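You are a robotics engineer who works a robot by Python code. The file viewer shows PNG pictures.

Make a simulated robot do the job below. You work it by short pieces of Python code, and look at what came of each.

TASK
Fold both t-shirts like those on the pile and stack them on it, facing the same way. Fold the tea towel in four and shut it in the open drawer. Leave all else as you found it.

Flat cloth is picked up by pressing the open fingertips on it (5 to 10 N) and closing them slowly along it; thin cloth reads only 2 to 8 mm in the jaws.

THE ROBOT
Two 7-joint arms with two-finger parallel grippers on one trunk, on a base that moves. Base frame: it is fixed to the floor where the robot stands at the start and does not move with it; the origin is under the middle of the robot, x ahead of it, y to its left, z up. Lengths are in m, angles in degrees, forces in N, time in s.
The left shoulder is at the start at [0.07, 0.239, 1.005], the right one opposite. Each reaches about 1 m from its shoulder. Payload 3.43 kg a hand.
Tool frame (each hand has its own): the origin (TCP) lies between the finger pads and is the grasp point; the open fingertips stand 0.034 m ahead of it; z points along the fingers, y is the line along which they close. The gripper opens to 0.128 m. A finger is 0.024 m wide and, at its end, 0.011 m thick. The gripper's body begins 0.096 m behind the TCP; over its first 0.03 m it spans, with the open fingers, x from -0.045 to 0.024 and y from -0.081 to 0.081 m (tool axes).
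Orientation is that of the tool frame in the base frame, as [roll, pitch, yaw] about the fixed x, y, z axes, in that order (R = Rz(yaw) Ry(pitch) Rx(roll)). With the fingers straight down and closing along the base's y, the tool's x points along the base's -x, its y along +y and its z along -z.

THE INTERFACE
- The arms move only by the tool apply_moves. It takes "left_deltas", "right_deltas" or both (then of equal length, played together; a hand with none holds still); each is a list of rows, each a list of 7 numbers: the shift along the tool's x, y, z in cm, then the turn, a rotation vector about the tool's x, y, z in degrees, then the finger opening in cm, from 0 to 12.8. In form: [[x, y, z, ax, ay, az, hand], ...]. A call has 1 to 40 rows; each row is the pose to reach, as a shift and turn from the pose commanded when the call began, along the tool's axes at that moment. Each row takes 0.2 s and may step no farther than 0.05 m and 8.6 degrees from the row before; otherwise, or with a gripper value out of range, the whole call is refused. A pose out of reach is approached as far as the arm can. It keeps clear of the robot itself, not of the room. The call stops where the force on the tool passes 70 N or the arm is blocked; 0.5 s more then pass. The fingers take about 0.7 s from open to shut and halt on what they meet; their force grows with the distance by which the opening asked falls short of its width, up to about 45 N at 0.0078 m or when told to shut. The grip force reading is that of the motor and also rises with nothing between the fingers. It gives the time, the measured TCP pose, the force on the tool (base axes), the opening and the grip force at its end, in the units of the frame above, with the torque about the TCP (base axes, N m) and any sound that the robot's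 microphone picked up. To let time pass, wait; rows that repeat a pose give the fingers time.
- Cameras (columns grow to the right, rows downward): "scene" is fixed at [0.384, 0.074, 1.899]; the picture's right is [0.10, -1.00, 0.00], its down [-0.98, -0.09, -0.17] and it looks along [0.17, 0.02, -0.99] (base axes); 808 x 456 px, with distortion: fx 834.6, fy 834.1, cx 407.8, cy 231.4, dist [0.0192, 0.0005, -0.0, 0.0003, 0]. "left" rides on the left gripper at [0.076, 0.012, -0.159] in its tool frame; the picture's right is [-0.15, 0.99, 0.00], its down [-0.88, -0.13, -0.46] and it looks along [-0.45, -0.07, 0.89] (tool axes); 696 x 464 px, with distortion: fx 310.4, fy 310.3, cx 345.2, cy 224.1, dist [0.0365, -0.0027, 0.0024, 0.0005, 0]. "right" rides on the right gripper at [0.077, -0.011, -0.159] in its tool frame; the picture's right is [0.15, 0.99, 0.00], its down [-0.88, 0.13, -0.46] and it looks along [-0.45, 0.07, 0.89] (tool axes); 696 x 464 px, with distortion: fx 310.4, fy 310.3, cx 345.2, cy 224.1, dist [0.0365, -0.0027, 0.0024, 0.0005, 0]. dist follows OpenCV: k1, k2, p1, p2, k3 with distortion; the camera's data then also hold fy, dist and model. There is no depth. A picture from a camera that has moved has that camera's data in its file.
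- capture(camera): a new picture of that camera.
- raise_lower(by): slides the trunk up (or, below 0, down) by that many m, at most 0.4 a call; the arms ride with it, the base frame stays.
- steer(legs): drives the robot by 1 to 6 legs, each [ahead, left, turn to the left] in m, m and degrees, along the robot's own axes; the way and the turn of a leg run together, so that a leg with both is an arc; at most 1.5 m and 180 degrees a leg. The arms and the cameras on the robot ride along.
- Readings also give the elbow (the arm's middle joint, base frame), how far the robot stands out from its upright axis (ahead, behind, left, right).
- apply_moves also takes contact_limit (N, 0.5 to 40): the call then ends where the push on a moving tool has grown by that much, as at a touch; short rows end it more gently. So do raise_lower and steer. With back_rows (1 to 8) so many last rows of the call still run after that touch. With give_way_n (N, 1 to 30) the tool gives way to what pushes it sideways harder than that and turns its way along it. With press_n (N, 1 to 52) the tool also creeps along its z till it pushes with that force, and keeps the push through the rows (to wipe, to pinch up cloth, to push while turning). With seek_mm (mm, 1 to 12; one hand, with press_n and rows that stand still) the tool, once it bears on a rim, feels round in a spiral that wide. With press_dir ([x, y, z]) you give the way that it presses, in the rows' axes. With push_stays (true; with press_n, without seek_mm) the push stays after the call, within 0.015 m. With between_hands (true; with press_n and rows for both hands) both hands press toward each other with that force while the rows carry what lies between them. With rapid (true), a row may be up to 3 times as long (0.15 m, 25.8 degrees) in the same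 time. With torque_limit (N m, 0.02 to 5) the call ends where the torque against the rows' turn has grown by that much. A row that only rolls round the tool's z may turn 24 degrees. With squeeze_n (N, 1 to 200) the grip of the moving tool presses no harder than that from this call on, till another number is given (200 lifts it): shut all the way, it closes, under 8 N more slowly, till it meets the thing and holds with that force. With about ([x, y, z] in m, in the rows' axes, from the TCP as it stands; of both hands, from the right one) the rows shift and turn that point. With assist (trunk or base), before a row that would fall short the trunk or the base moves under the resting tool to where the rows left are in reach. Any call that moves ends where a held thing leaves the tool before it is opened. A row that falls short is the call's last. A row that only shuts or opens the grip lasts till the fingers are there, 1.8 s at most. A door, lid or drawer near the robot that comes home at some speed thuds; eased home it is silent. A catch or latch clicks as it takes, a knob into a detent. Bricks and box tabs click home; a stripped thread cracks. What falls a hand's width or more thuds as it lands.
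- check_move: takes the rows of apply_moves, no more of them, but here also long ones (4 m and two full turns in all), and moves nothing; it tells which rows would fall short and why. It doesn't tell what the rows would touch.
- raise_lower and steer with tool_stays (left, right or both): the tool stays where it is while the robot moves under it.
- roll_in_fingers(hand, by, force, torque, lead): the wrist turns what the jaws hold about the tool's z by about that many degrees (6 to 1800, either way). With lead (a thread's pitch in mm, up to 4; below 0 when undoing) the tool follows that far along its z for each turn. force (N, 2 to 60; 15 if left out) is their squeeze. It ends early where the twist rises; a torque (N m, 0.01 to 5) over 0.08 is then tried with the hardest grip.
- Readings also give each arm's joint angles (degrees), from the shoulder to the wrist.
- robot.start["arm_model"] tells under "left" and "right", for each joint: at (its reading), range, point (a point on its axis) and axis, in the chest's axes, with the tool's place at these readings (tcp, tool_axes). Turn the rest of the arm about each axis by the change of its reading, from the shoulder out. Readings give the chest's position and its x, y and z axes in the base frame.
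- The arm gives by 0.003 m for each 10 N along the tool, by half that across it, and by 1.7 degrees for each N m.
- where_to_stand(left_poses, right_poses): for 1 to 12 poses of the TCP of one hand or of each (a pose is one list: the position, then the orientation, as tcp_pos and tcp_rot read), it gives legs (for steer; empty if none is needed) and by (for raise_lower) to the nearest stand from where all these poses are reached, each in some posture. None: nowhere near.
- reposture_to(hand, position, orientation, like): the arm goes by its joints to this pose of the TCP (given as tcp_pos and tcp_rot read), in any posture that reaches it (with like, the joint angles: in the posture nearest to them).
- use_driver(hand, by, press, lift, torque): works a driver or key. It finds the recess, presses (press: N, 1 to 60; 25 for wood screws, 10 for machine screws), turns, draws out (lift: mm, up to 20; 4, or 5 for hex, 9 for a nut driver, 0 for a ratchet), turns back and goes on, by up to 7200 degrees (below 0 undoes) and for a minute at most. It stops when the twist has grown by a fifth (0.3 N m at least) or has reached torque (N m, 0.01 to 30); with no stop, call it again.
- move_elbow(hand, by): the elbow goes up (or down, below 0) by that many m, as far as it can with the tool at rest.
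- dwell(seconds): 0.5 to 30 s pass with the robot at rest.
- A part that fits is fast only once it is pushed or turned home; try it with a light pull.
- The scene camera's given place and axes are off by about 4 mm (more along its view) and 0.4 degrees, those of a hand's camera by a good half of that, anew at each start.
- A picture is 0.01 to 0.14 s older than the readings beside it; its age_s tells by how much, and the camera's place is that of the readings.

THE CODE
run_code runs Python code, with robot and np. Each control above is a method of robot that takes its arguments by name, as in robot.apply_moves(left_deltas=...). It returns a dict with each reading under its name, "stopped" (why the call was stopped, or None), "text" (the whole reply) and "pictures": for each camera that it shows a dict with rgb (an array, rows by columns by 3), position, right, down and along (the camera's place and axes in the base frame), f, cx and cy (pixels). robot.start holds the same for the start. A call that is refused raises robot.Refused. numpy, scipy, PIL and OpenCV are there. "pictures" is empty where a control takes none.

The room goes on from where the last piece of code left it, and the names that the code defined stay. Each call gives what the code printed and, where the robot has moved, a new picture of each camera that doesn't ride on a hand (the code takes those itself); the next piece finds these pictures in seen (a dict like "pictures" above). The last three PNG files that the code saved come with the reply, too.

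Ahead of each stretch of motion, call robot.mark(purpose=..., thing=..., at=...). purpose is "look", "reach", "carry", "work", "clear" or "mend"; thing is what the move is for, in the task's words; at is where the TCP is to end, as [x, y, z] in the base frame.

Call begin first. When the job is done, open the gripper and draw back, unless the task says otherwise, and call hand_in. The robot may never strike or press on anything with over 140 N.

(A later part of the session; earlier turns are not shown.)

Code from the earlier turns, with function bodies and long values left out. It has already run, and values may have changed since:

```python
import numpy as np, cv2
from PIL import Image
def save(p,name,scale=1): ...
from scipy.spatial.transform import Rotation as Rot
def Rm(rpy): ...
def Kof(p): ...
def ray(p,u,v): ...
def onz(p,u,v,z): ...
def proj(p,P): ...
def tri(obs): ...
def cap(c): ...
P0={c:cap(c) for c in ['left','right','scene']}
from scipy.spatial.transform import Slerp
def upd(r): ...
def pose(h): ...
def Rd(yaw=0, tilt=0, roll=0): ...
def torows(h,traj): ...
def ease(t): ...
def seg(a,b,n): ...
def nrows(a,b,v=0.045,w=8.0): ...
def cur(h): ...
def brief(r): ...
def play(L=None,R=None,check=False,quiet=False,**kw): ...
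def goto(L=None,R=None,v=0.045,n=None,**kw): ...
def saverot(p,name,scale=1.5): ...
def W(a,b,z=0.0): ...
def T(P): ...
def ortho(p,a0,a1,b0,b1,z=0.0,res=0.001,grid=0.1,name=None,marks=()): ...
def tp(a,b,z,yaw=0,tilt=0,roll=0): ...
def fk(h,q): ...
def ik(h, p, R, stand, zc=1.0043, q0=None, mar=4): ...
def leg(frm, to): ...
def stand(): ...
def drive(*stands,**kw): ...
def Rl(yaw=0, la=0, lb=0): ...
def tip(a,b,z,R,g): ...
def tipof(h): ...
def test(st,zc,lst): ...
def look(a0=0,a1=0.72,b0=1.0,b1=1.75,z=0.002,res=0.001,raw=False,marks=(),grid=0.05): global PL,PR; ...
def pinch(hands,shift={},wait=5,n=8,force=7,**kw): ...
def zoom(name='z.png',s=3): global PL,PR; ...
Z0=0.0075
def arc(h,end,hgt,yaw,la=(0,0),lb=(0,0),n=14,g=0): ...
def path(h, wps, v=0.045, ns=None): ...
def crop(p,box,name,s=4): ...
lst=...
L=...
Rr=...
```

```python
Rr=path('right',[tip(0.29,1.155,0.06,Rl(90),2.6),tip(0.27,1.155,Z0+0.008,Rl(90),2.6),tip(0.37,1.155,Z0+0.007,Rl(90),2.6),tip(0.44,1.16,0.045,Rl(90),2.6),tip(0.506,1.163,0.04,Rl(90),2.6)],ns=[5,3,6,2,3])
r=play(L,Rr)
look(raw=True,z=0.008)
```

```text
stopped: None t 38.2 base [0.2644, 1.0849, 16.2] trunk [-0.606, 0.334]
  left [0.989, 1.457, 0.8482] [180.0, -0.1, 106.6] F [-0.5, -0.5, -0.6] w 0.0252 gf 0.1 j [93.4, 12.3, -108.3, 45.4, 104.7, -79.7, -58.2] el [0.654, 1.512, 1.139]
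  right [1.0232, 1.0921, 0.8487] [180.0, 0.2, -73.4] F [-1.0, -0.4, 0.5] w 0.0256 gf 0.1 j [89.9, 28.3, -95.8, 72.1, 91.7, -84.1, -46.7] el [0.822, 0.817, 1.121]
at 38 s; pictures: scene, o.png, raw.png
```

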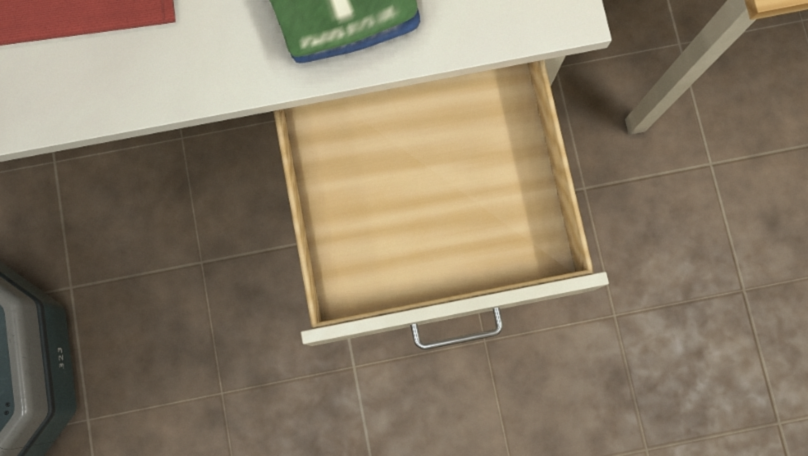

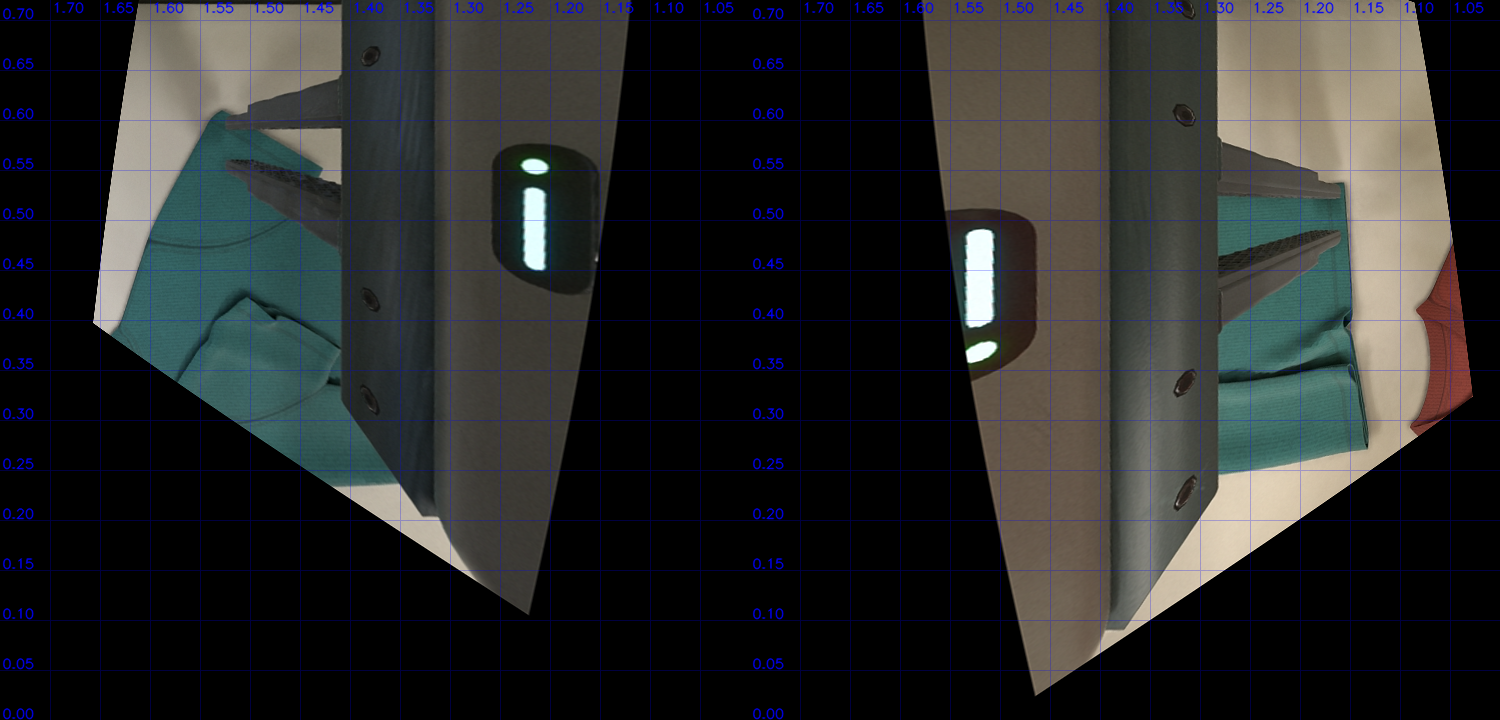

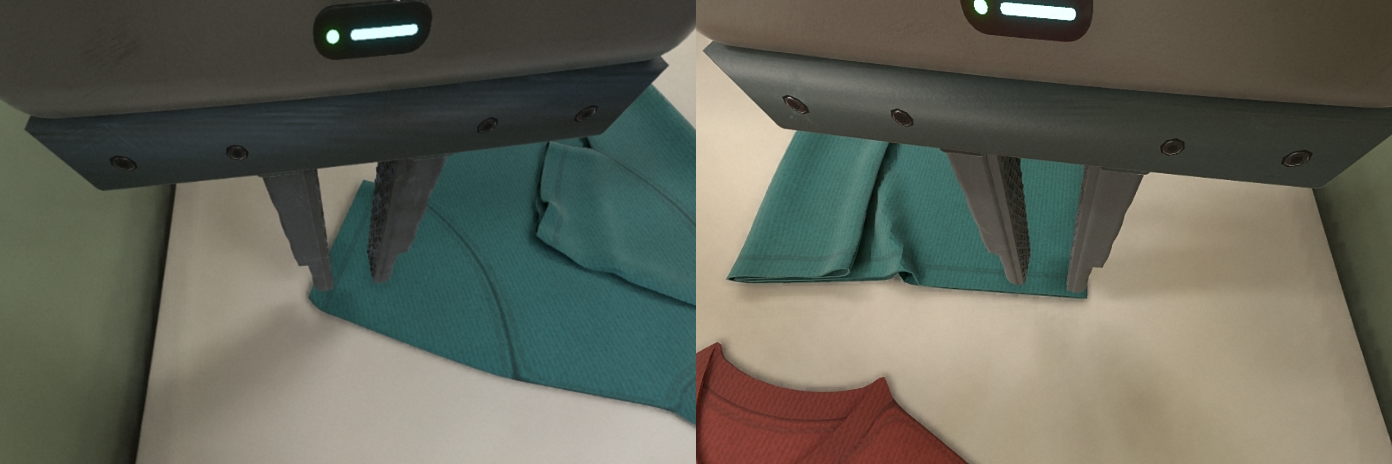

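```python
r=goto(tip(0.578,1.523,0.010,Rl(-90),2.6),tip(0.515,1.174,0.010,Rl(90),2.6),n=2,quiet=True)
r=pinch(['left','right'],{'left':(-0.011,0),'right':(0.003,-0.006)},wait=4,n=7)
zoom()
if min(r['left_gripper_width'],r['right_gripper_width'])>0.002:
    L=arc('left',(0.306,1.512,Z0+0.020),0.105,-90,(0,-28)); Rr=arc('right',(0.412,1.162,Z0+0.015),0.036,90,(0,-35))
    play(L,Rr,check=True)
```

```text
stopped: None t 41.8 base [0.2644, 1.0849, 16.2] trunk [-0.606, 0.334]
  left [0.9783, 1.4545, 0.8164] [179.6, 0.1, 106.7] F [1.9, 0.2, 7.2] w 0.0 gf 11.9 j [91.1, 14.0, -107.9, 49.4, 102.2, -76.8, -55.5] el [0.648, 1.523, 1.122]
  right [1.0308, 1.1016, 0.8166] [-179.6, 0.2, -73.4] F [-2.4, 1.1, 7.2] w 0.0042 gf 34.1 j [86.9, 26.2, -95.6, 68.2, 89.8, -81.9, -48.2] el [0.823, 0.832, 1.1]
left tip [0.5679 1.5228 0.0074]
right tip [0.5177 1.1698 0.0076]
at 42 s; pictures: scene, z.png
```

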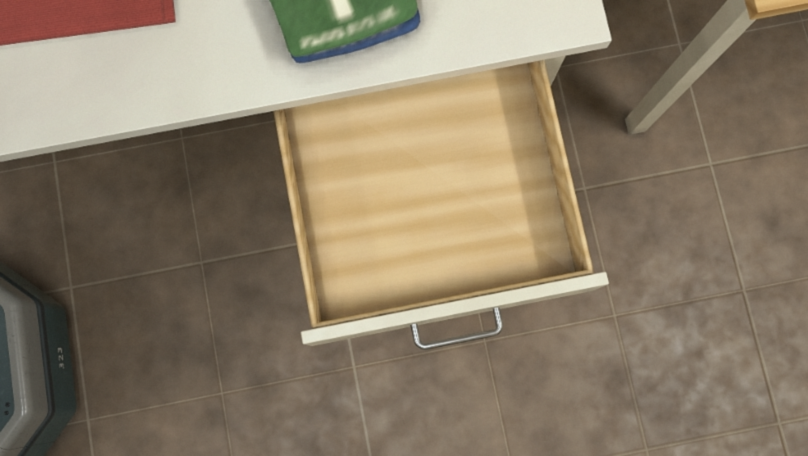

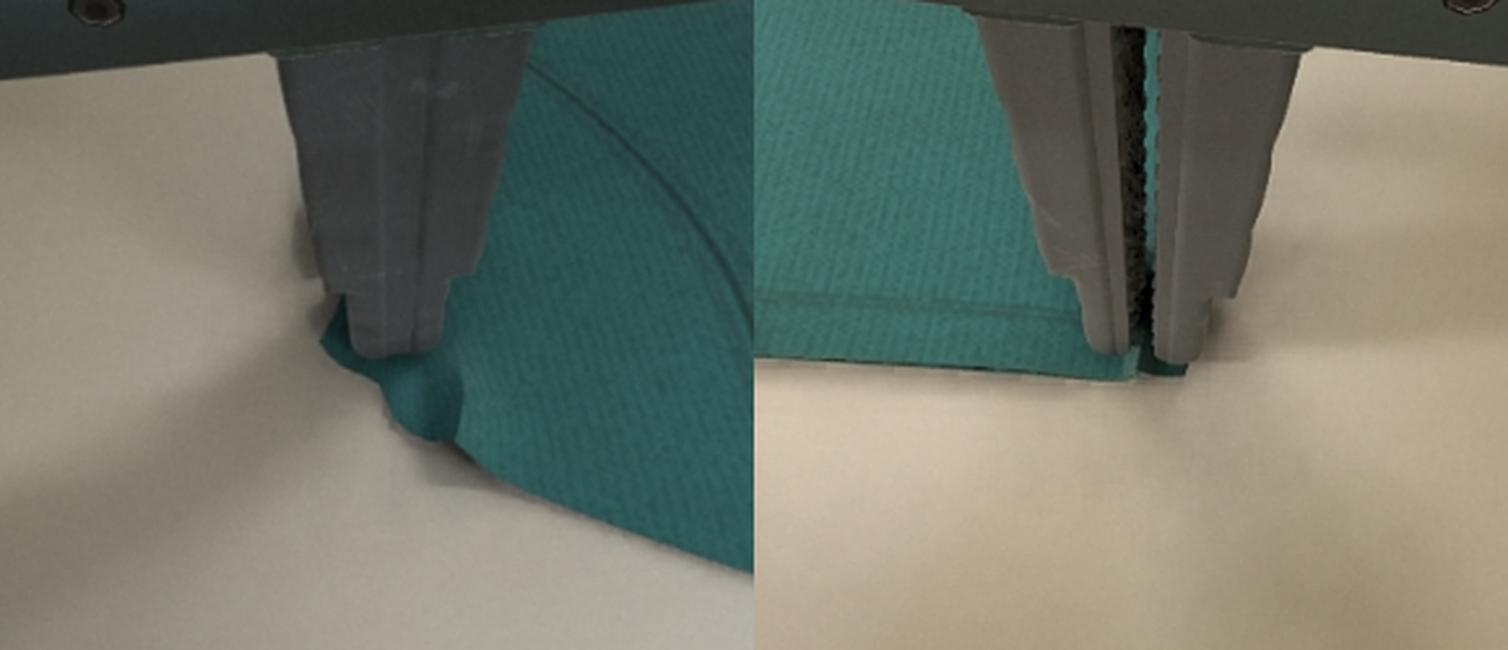

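```python
robot.mark(purpose="mend",thing="teal t-shirt, far sleeve",at=list(map(float,W(0.568,1.521,0.04))))
L=path('left',[tip(0.574,1.523,Z0+0.001,Rl(-90),1.6),tip(0.570,1.522,0.022,Rl(-90),3.8)],ns=[3,3])
r=play(L,None)
look(a0=0.4,a1=0.7,b0=1.38,b1=1.68,res=0.0004,z=0.007,grid=0.02)
```

```text
stopped: None t 44.2 base [0.2644, 1.0849, 16.2] trunk [-0.606, 0.334]
  left [0.981, 1.4541, 0.8268] [-179.6, 0.0, 106.5] F [-0.1, -0.3, -0.4] w 0.0384 gf 0.1 j [91.4, 13.1, -107.0, 47.4, 102.6, -78.9, -57.0] el [0.651, 1.517, 1.125]
  right [1.0309, 1.1016, 0.8166] [-179.7, 0.2, -73.4] F [-2.9, 1.0, 8.1] w 0.0042 gf 34.1 j [86.9, 26.2, -95.6, 68.3, 89.8, -82.0, -48.1] el [0.823, 0.832, 1.1]
at 44 s; pictures: scene, o.png
```

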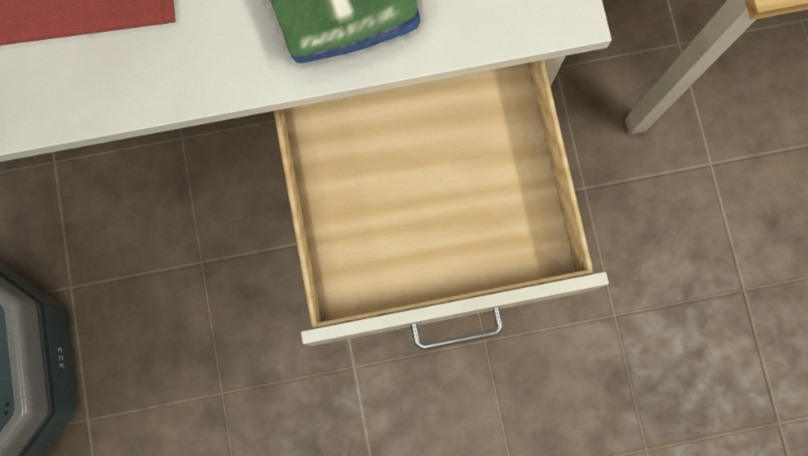

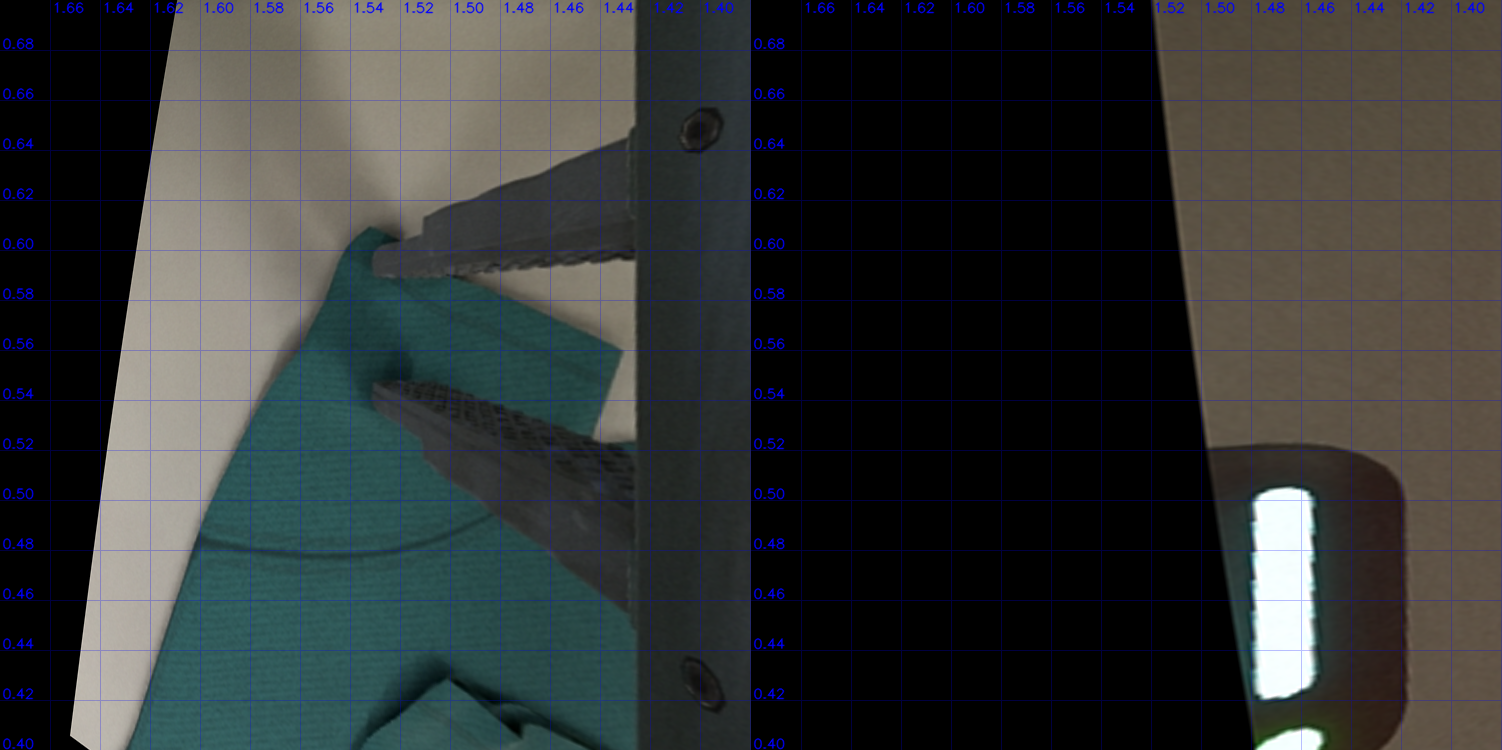

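```python
r=goto(tip(0.570,1.525,0.010,Rl(-90),3.8),None,n=2,quiet=True)
r=pinch(['left'],{'left':(-0.016,0)},wait=4,n=9)
if min(r['left_gripper_width'],r['right_gripper_width'])>0.002:
    L=arc('left',(0.327,1.514,Z0+0.020),0.088,-90,(0,-30)); Rr=arc('right',(0.410,1.160,Z0+0.015),0.036,90,(0,-35))
    robot.mark(purpose="work",thing="teal t-shirt, far side",at=list(map(float,L[-1][0])))
    r=play(L,Rr)
    look(raw=True,z=0.012)
else: zoom()
```

```text
stopped: None t 48.1 base [0.2644, 1.0849, 16.2] trunk [-0.606, 0.334]
  left [0.9657, 1.4531, 0.8165] [179.9, 0.1, 106.5] F [2.1, 0.1, 7.0] w 0.0042 gf 13.9 j [91.2, 16.2, -106.9, 54.2, 100.7, -77.0, -53.0] el [0.641, 1.538, 1.124]
  right [1.0309, 1.1013, 0.8166] [-179.6, 0.2, -73.4] F [-2.1, 1.1, 7.2] w 0.0042 gf 34.3 j [86.9, 26.2, -95.6, 68.2, 89.7, -81.9, -48.2] el [0.823, 0.832, 1.1]
left tip [0.5552 1.5251 0.0075]
stopped: None t 51.5 base [0.2644, 1.0849, 16.2] trunk [-0.606, 0.334]
  left [0.7324, 1.3715, 0.8282] [150.3, -0.1, 106.7] F [2.0, 1.2, -0.1] w 0.0042 gf 13.2 j [97.5, 34.1, -117.1, 134.6, 48.1, -78.0, 20.3] el [0.557, 1.646, 1.159]
  right [0.9123, 1.0557, 0.8232] [-145.6, -0.4, -73.7] F [-1.0, -0.7, 1.2] w 0.004 gf 33.1 j [84.6, 46.2, -101.6, 124.2, 42.7, -75.6, -2.9] el [0.781, 0.688, 1.089]
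at 52 s; pictures: scene, o.png, raw.png
```

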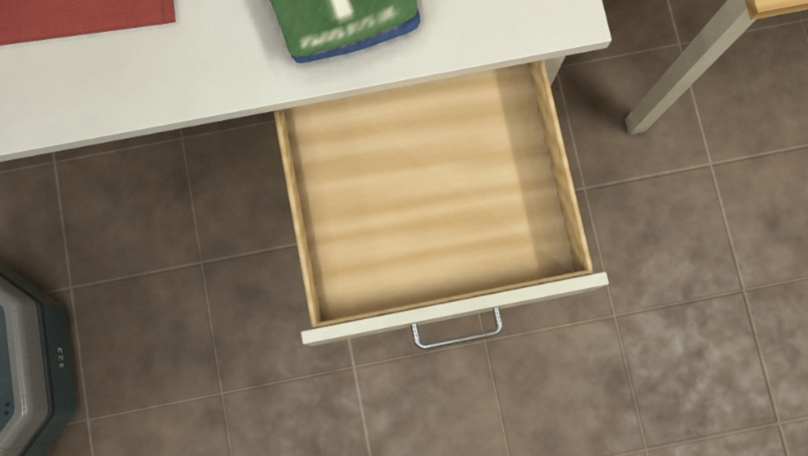

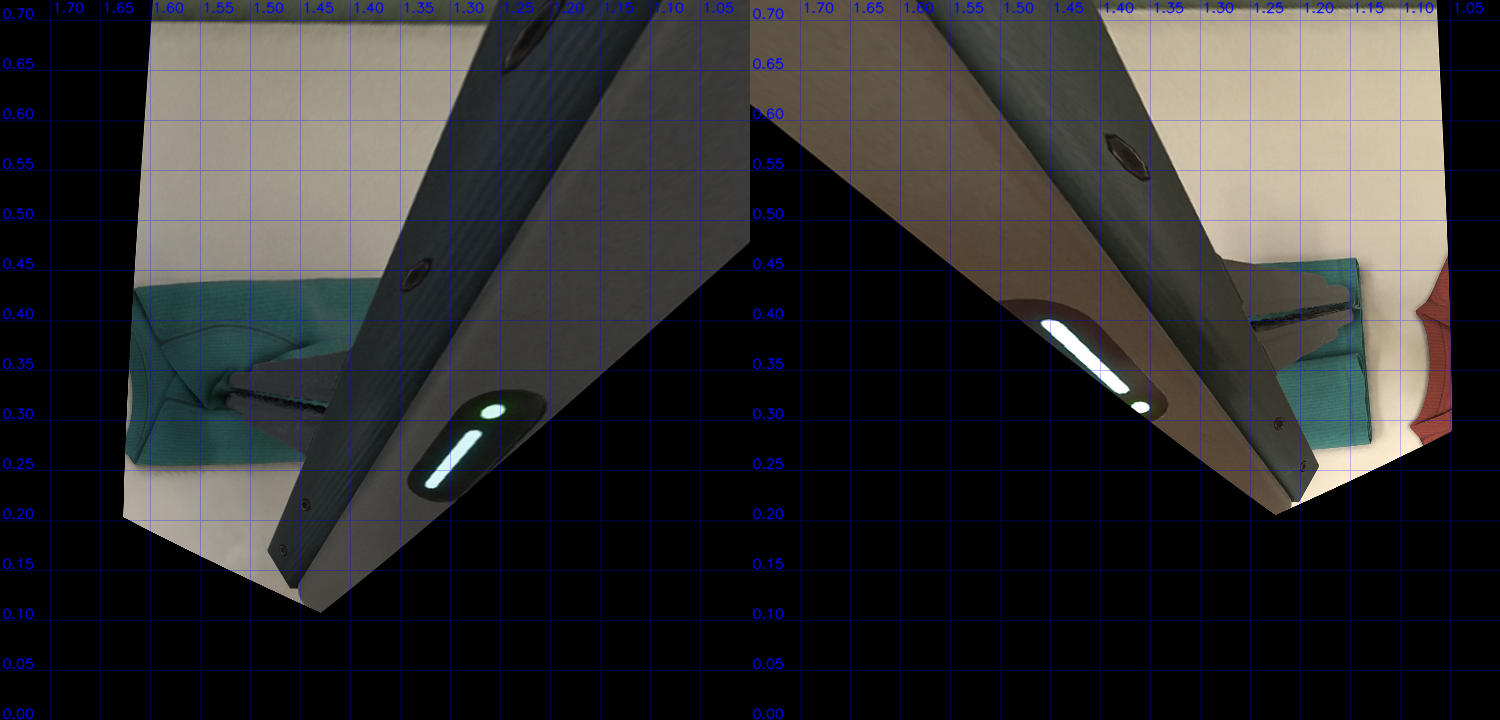

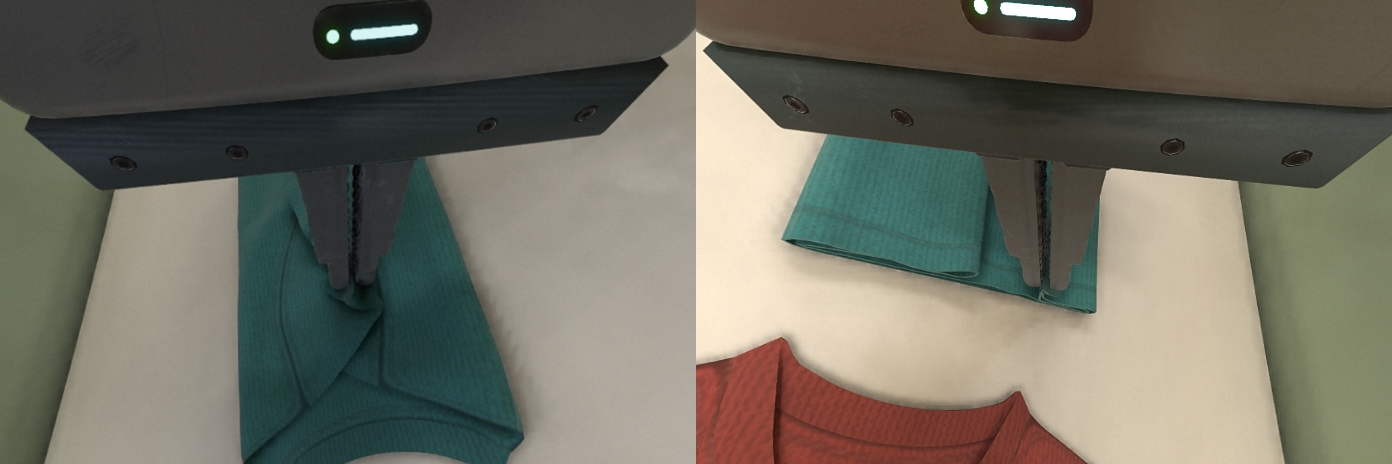

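```python
robot.mark(purpose="clear",thing="teal t-shirt",at=list(map(float,W(0.32,1.48,0.24))))
L=path('left',[tip(0.334,1.514,Z0+0.022,Rl(-90,-30),0),tip(0.332,1.514,Z0+0.025,Rl(-90,-30),2.4),tip(0.285,1.514,Z0+0.042,Rl(-90,-24),2.8),tip(0.33,1.48,0.20,Rl(-90,0),4)],ns=[1,3,3,5])
Rr=path('right',[tip(0.416,1.160,Z0+0.016,Rl(90,-35),0),tip(0.414,1.160,Z0+0.019,Rl(90,-35),2.4),tip(0.375,1.160,Z0+0.036,Rl(90,-28),2.8),tip(0.33,1.17,0.20,Rl(90,0),4)],ns=[1,3,3,5])
r=play(L,Rr)
look(raw=True,z=0.012)
lst=[('left',tip(0.432,1.17,Z0,Rl(-180,12),4)),('right',tip(0.305,1.165,Z0,Rl(0,-12),4)),('left',tip(0.42,1.38,0.2,Rl(-180,12,10),4)),('right',tip(0.29,1.38,0.2,Rl(0,-12,10),4)),('left',tip(0.41,1.58,0.03,Rl(-180,12,25),4)),('right',tip(0.285,1.58,0.03,Rl(0,-12,25),4))]
for st,zc in [((-0.21,1.38,-20),1.124),((-0.21,1.38,-12),1.124)]: test(st,zc,lst)
```

```text
stopped: None t 55.2 base [0.2644, 1.0849, 16.2] trunk [-0.606, 0.334]
  left [0.7622, 1.3465, 1.009] [-180.0, -0.2, 106.3] F [-0.2, -0.1, -0.2] w 0.0395 gf 0.1 j [113.9, 29.9, -102.9, 107.6, 109.3, -83.6, -15.7] el [0.553, 1.613, 1.275]
  right [0.8504, 1.0476, 1.0089] [-179.7, 0.1, -73.0] F [0.2, -0.3, -0.9] w 0.0403 gf 0.1 j [104.7, 42.0, -90.3, 110.5, 103.1, -94.8, -21.7] el [0.785, 0.715, 1.211]
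(-0.21, 1.38, -20) 1.124
    left [0.44 1.17 0.04] [  85.   10.  -94.   60.   99.  -88. -110.] 0.0 [0.35 1.47 0.31]
    right [0.3  1.16 0.04] [ 80.  24. -90. 112.  69. -85.  69.] 0.0 [0.1  0.86 0.28]
    left [0.43 1.39 0.23] [  94.   44.  -79.   94.  109.  -98. -107.] 0.0 [0.34 1.72 0.38]
    right [0.28 1.39 0.23] [ 103.  -10.  -86.   97.   91. -100.   86.] 0.0 [0.19 1.09 0.45]
    left [0.42 1.59 0.06] [  81.   74.  -92.   99.  113.  -72. -141.] 0.0 [0.21 1.91 0.33]
    right [0.28 1.59 0.06] [  76.  -19.  -90.   93.   63. -102.   87.] 15.67 [0.19 1.16 0.26]
(-0.21, 1.38, -12) 1.124
    left [0.44 1.17 0.04] [  85.   -4.  -94.   46.  100.  -89. -118.] 0.0 [0.3  1.45 0.31]
    right [0.3  1.16 0.04] [ 79.  33. -90. 119.  68. -86.  74.] 0.0 [0.12 0.85 0.28]
    left [0.43 1.39 0.23] [  93.   32.  -79.   86.  107.  -99. -110.] 0.0 [0.32 1.71 0.38]
    right [0.28 1.39 0.23] [ 103.   -2.  -86.  103.   92. -101.   92.] 0.0 [0.22 1.09 0.45]
    left [0.42 1.59 0.06] [  77.   61.  -84.   94.  110.  -77. -140.] 0.0 [0.2 1.9 0.3]
    right [0.28 1.59 0.06] [  78.  -19.  -90.   88.   66. -106.   91.] 11.01 [0.22 1.22 0.27]
at 55 s; pictures: scene, o.png, raw.png
```

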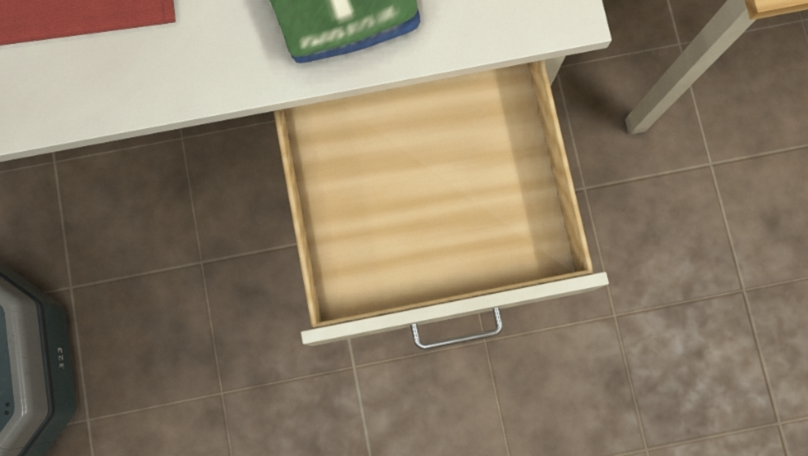

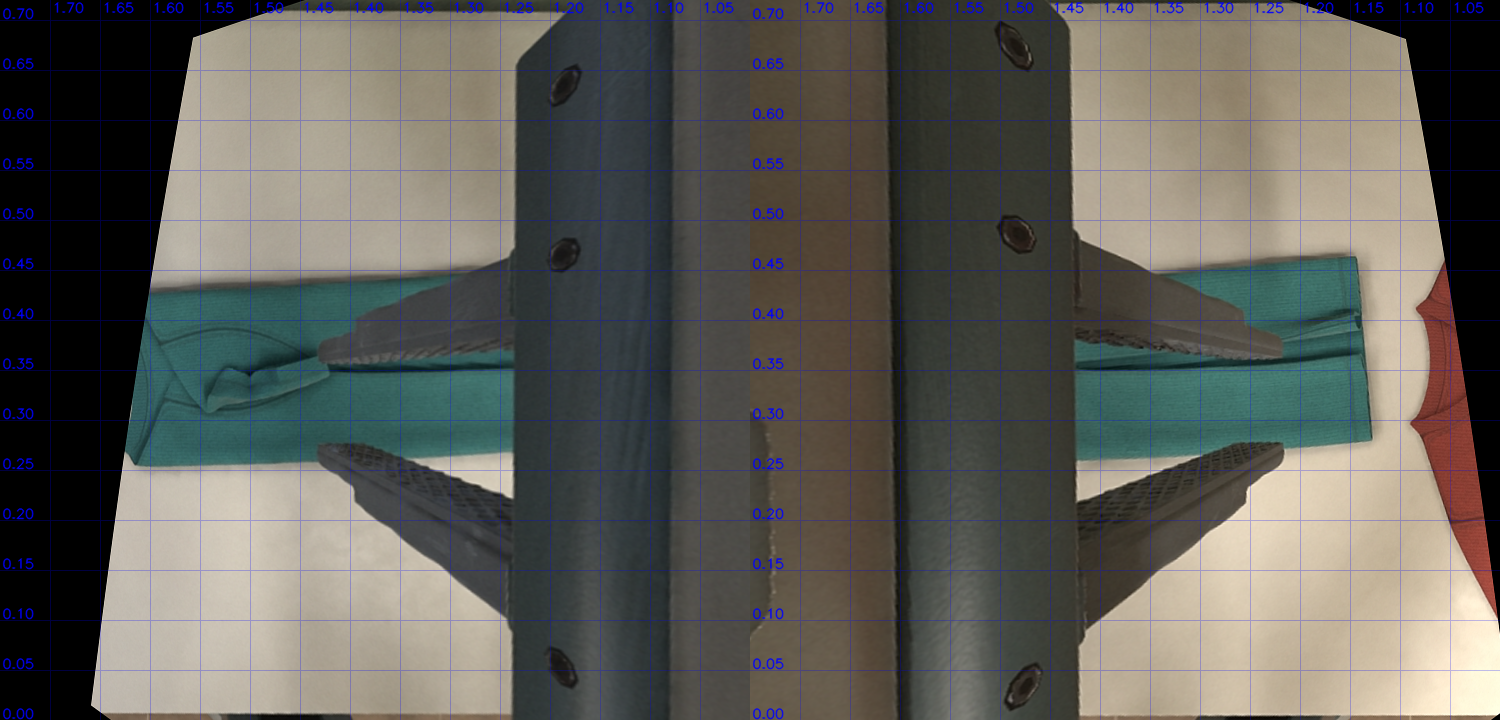

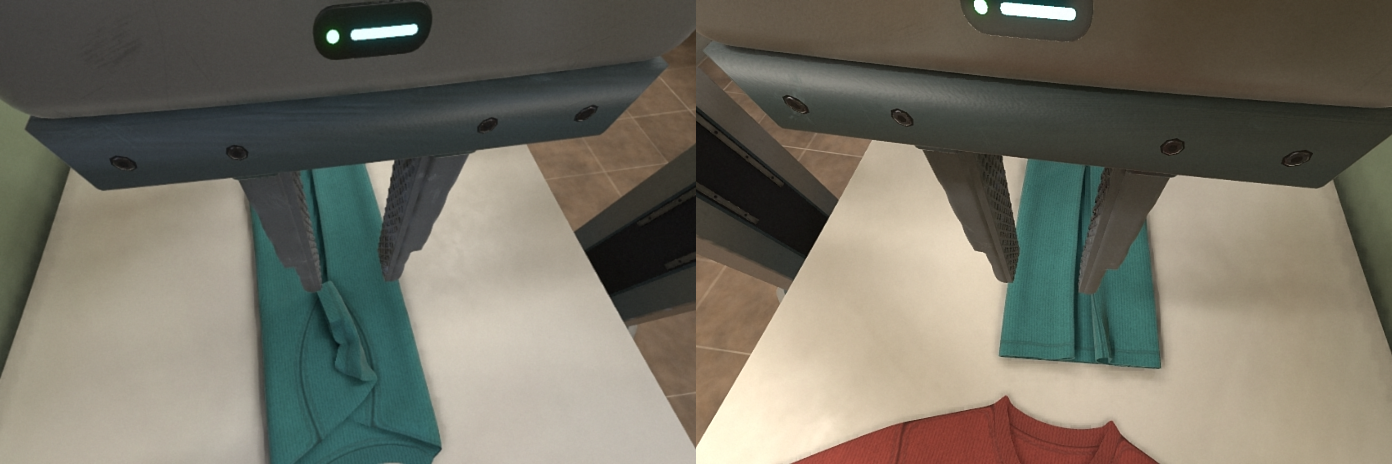

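```python
print('leg foot',T(onz(P0['right'],526/1.5,238/1.5,0)),T(onz(P0['right'],543/1.5,238/1.5,0)))
lst=[('left',tip(0.437,1.16,Z0,Rl(-175,0,-8),4)),('right',tip(0.305,1.15,Z0,Rl(5,0,-8),4)),('left',tip(0.43,1.30,0.17,Rl(-175,4,5),4)),('right',tip(0.295,1.29,0.17,Rl(5,-4,5),4))]
for st,zc in [((-0.222,1.372,0),1.124),((-0.22,1.30,-8),1.124),((-0.22,1.33,-15),1.124)]: test(st,zc,lst)
lst=[('left',tip(0.41,1.585,0.03,Rl(-178,4,25),4)),('right',tip(0.28,1.585,0.03,Rl(2,-4,25),4))]
for st,zc in [((-0.25,1.46,0),1.124),((-0.25,1.48,-8),1.124),((-0.25,1.5,-15),1.124)]: test(st,zc,lst)
```

```text
leg foot [ 0.0336  0.033  -0.775 ] [ 0.0389  0.07   -0.775 ]
(-0.222, 1.372, 0) 1.124
    left [0.44 1.16 0.04] [  83.  -19.  -90.   44.   80.  -90. -112.] 3.14 [0.23 1.44 0.3 ]
    right [0.31 1.15 0.04] [ 79.  51. -88. 116.  85. -80.  60.] 0.0 [0.13 0.82 0.3 ]
    left [0.43 1.3  0.2 ] [  97.    4.  -87.   67.  101.  -93. -111.] 0.0 [0.27 1.61 0.4 ]
    right [0.29 1.29 0.2 ] [ 98.  25. -86. 114.  96. -99.  84.] 0.0 [0.24 0.98 0.41]
(-0.22, 1.3, -8) 1.124
    left [0.44 1.16 0.04] [  89.   -2. -103.   61.   93.  -86. -104.] 0.0 [0.29 1.42 0.34]
    right [0.31 1.15 0.04] [ 79.  31. -88. 109.  83. -82.  64.] 0.0 [0.16 0.81 0.28]
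    left [0.43 1.3  0.2 ] [  96.   25.  -87.   85.  101.  -93. -106.] 0.0 [0.29 1.62 0.4 ]
    right [0.29 1.29 0.2 ] [ 98.   6. -86. 101.  95. -98.  82.] 0.0 [0.23 0.98 0.41]
(-0.22, 1.33, -15) 1.124
    left [0.44 1.16 0.04] [  89.    4. -102.   65.   93.  -86. -100.] 0.0 [0.32 1.43 0.34]
    right [0.31 1.15 0.04] [ 80.  26. -88. 103.  84. -83.  57.] 0.0 [0.12 0.83 0.28]
    left [0.43 1.3  0.2 ] [  97.   31.  -87.   89.  101.  -93. -101.] 0.0 [0.32 1.63 0.4 ]
    right [0.29 1.29 0.2 ] [ 98.   2. -86.  98.  94. -98.  76.] 0.0 [0.19 0.99 0.41]
(-0.25, 1.46, 0) 1.124
    left [0.41 1.6  0.06] [  79.   36.  -83.   83.  102.  -74. -134.] 0.0 [0.18 1.92 0.28]
    right [0.28 1.6  0.06] [  87.  -16.  -99.   72.   85. -106.   86.] 0.0 [0.22 1.37 0.33]
(-0.25, 1.48, -8) 1.124
    left [0.41 1.6  0.06] [  79.   46.  -85.   91.  102.  -71. -129.] 0.0 [0.2  1.95 0.29]
    right [0.28 1.6  0.06] [  81.  -19.  -92.   73.   75. -111.   81.] 1.65 [0.19 1.35 0.29]
(-0.25, 1.5, -15) 1.124
    left [0.41 1.6  0.06] [  80.   55.  -87.   97.  102.  -67. -125.] 0.0 [0.22 1.96 0.3 ]
    right [0.28 1.6  0.06] [  79.  -19.  -90.   78.   71. -110.   78.] 4.53 [0.17 1.32 0.28]
at 55 s; pictures: none, as the robot has not moved
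```

```python
robot.mark(purpose="reach",thing="teal t-shirt, hem",at=list(map(float,W(0.437,1.167,0.05))))
r=drive((-0.225,1.27,0))
print(tipof('left'),tipof('right'))
L=path('left',[tip(0.46,1.28,0.16,Rl(-135,0),3.8),tip(0.438,1.167,0.05,Rl(-175,3),3.8)],ns=[7,7])
Rr=path('right',[tip(0.29,1.10,0.14,Rl(45,0),3.8),tip(0.304,1.155,0.05,Rl(5,-3),3.8)],ns=[7,7])
play(L,Rr,check=True)
```

```text
stopped: None t 57.1 base [0.2855, 0.9833, 16.4] trunk [-0.605, 0.335]
  left [0.7864, 1.251, 1.0089] [180.0, -0.2, 106.6] F [-0.2, -0.3, -0.2] w 0.0395 gf 0.0 j [113.9, 29.9, -102.9, 107.6, 109.3, -83.6, -15.7] el [0.576, 1.516, 1.275]
  right [0.8762, 0.9526, 1.0087] [-179.7, 0.1, -72.7] F [0.3, -0.3, 0.4] w 0.0403 gf 0.0 j [104.6, 42.0, -90.3, 110.5, 103.1, -94.8, -21.7] el [0.813, 0.619, 1.21]
stand [-0.2307  1.2686 -0.15  ]
[0.3257 1.3826 0.1999] [0.327  1.0709 0.1997]
every row is in reach
at 57 s; pictures: scene
```

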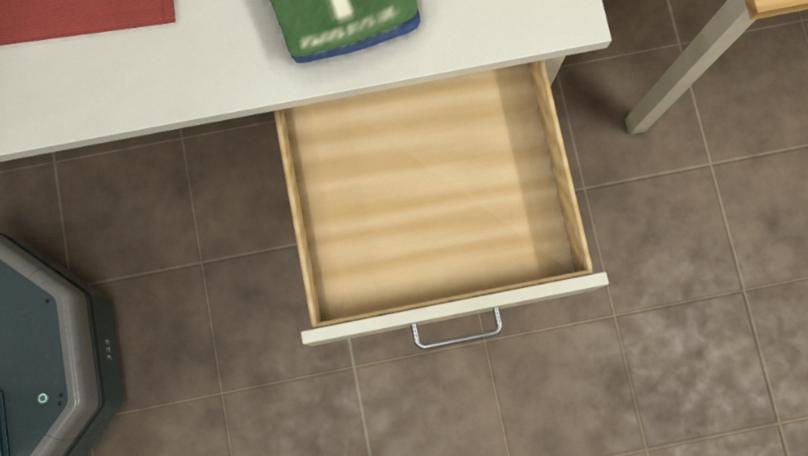

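```python
r=play(L,Rr)
look(a0=0.2,a1=0.55,b0=1.03,b1=1.38,res=0.0005,z=0.012,grid=0.02,raw=True,marks=[(0.438,1.167),(0.304,1.155)])
```

```text
stopped: None t 60.5 base [0.2855, 0.9834, 16.4] trunk [-0.605, 0.335]
  left [0.9578, 1.076, 0.859] [-179.8, 3.0, 21.3] F [0.0, -0.1, -0.6] w 0.0395 gf 0.1 j [92.7, -3.7, -100.1, 60.2, 100.0, -83.6, -112.3] el [0.711, 1.3, 1.138]
  right [0.8289, 1.0255, 0.8585] [-179.6, 3.0, -158.4] F [-0.6, -0.5, 0.3] w 0.0374 gf 0.1 j [95.5, 32.4, -101.5, 117.3, 86.8, -80.2, 79.9] el [0.842, 0.69, 1.154]
at 61 s; pictures: scene, o.png, raw.png
```

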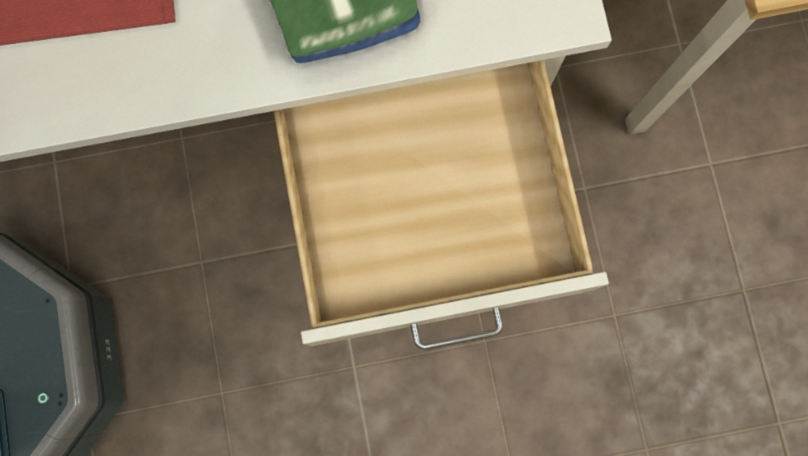

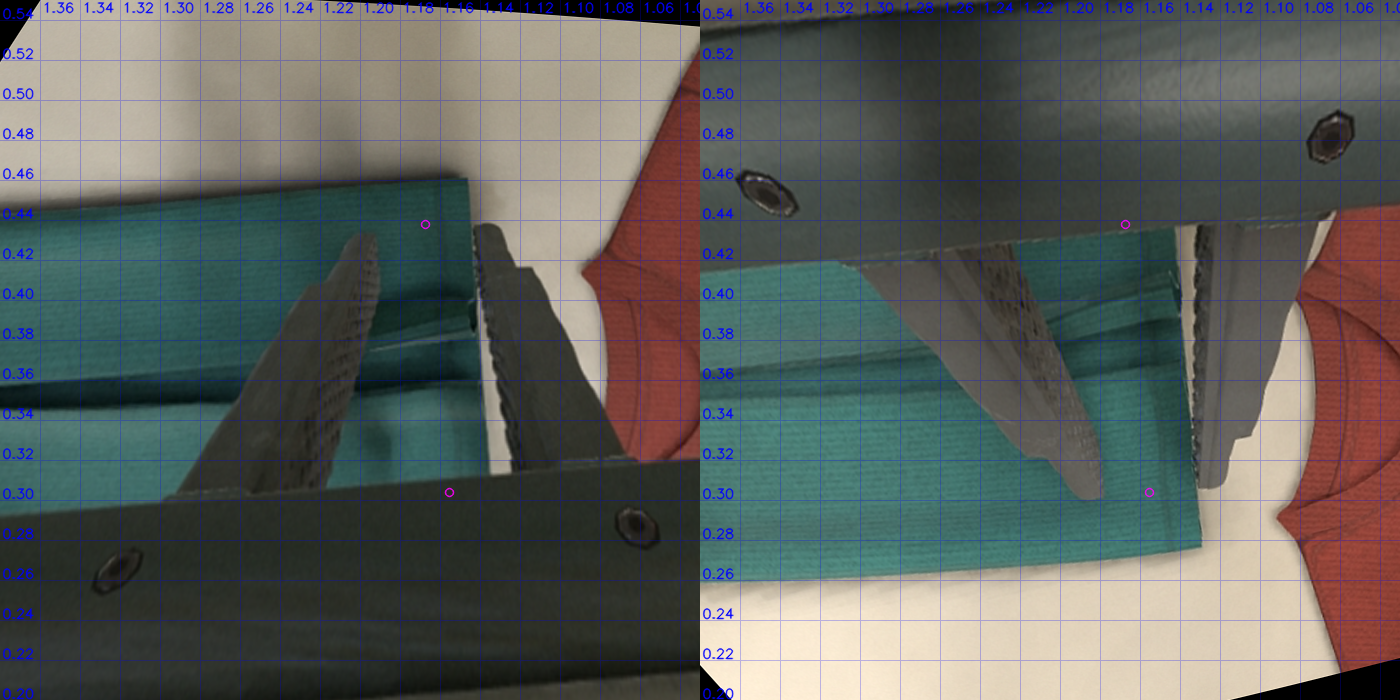

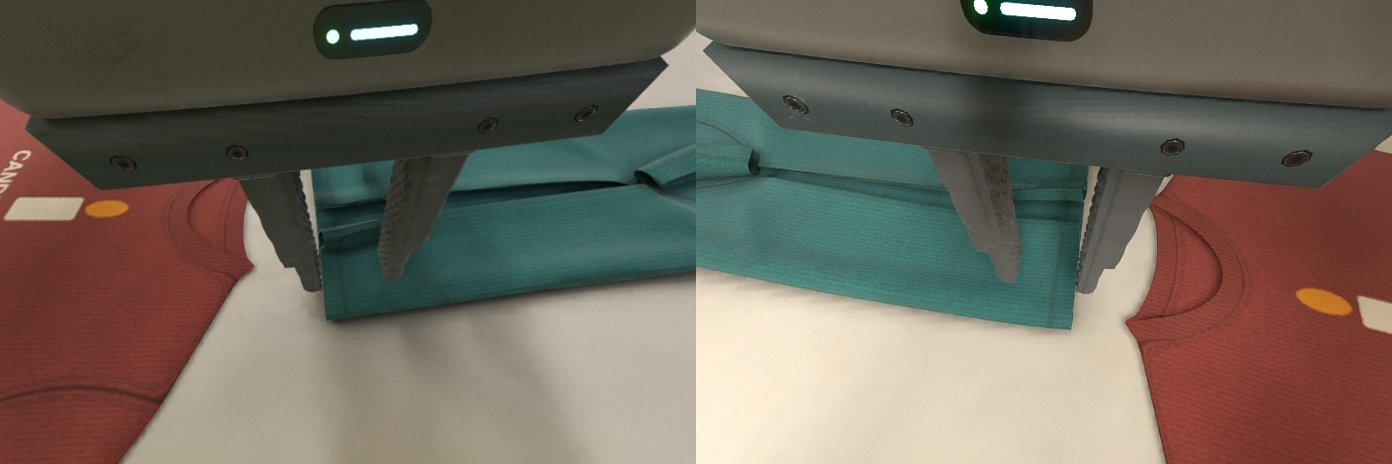

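```python
r=goto(tip(0.436,1.172,0.014,Rl(-175,1),3.8),tip(0.304,1.159,0.014,Rl(5,-1),3.8),n=3,quiet=True)
r=pinch(['left','right'],{'left':(-0.001,0.014),'right':(-0.001,0.014)},wait=5,n=9)
zoom()
```

```text
stopped: None t 66.0 base [0.2855, 0.9834, 16.4] trunk [-0.605, 0.335]
  left [0.9466, 1.0932, 0.82] [179.8, 0.8, 21.7] F [-0.4, -1.7, 8.0] w 0.0069 gf 21.2 j [89.9, 0.0, -101.3, 66.7, 95.0, -79.5, -108.6] el [0.707, 1.328, 1.117]
  right [0.8243, 1.0435, 0.8197] [-179.9, 1.0, -158.7] F [0.8, -2.3, 6.7] w 0.0071 gf 23.5 j [91.2, 29.5, -102.3, 113.7, 84.9, -78.8, 80.0] el [0.8469, 0.712, 1.125]
left tip [0.4339 1.1854 0.011 ]
right tip [0.3035 1.1728 0.0107]
at 66 s; pictures: scene, z.png
```

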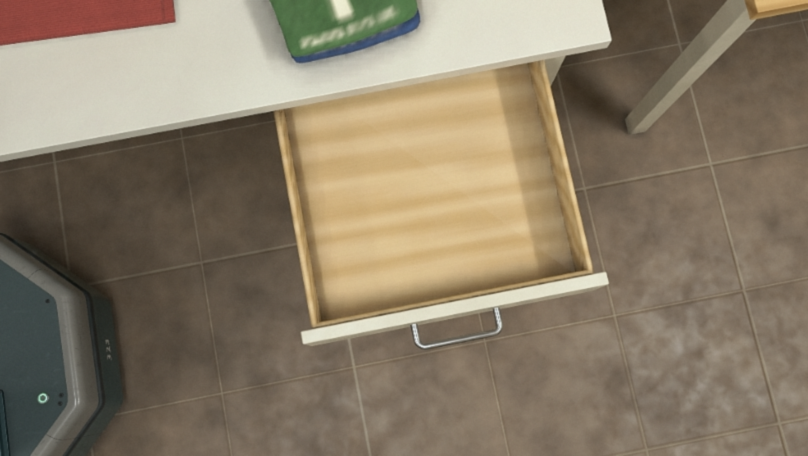

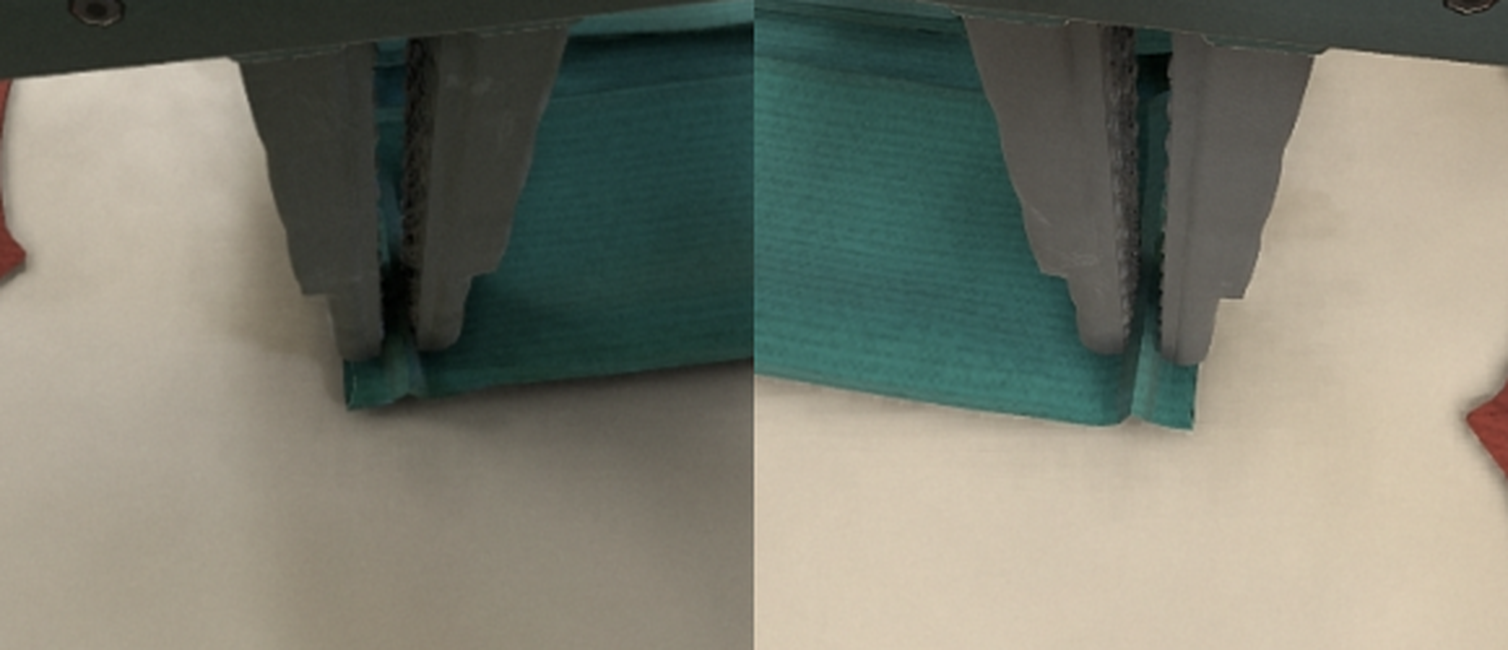

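```python
robot.mark(purpose="work",thing="teal t-shirt, fold in half",at=list(map(float,W(0.41,1.57,0.07))))
L=path('left',[tip(0.433,1.205,0.06,Rl(-175,2,0),0),tip(0.430,1.285,0.145,Rl(-176,3,6),0)],ns=[3,5])
Rr=path('right',[tip(0.302,1.193,0.06,Rl(5,-2,0),0),tip(0.299,1.276,0.145,Rl(4,-3,6),0)],ns=[3,5])
r=play(L,Rr)
s=stand()
r=drive((s[0]-0.022,s[1]+0.19,0))
print(tipof('left'),tipof('right'))
L=path('left',[tip(0.408,1.535,0.075,Rl(-177,3,18),0),tip(0.407,1.572,0.036,Rl(-178,3,25),0)],ns=[4,3])
Rr=path('right',[tip(0.277,1.530,0.075,Rl(3,-3,18),0),tip(0.276,1.568,0.036,Rl(2,-3,25),0)],ns=[4,3])
play(L,Rr,check=True)
look(raw=True,z=0.012)
```

```text
stopped: None t 69.0 base [0.2855, 0.9834, 16.4] trunk [-0.605, 0.335]
  left [0.9154, 1.191, 0.9504] [174.7, 3.5, 20.5] F [-0.3, -0.5, -0.6] w 0.0067 gf 19.6 j [98.4, 16.0, -93.7, 79.5, 103.2, -86.5, -112.7] el [0.662, 1.438, 1.183]
  right [0.7872, 1.1449, 0.9519] [-174.1, 2.7, -159.0] F [0.0, -1.1, -0.3] w 0.0071 gf 22.8 j [103.3, 12.9, -95.7, 106.1, 98.5, -89.7, 87.7] el [0.838, 0.833, 1.218]
stopped: None t 71.0 base [0.2137, 1.1669, 16.4] trunk [-0.604, 0.336]
  left [0.8402, 1.3702, 0.9508] [174.5, 3.7, 20.5] F [-0.6, -0.8, -0.4] w 0.0067 gf 19.9 j [98.3, 16.1, -93.5, 79.3, 103.3, -86.6, -112.9] el [0.587, 1.616, 1.182]
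  right [0.7118, 1.3236, 0.9518] [-173.8, 2.5, -159.0] F [0.1, -1.1, -0.2] w 0.0071 gf 23.2 j [103.3, 12.8, -95.7, 105.9, 98.7, -89.9, 87.6] el [0.763, 1.012, 1.218]
stand [-0.2472  1.465  -0.15  ]
[0.4093 1.478  0.142 ] [0.2766 1.4698 0.143 ]
every row is in reach
at 71 s; pictures: scene, o.png, raw.png
```

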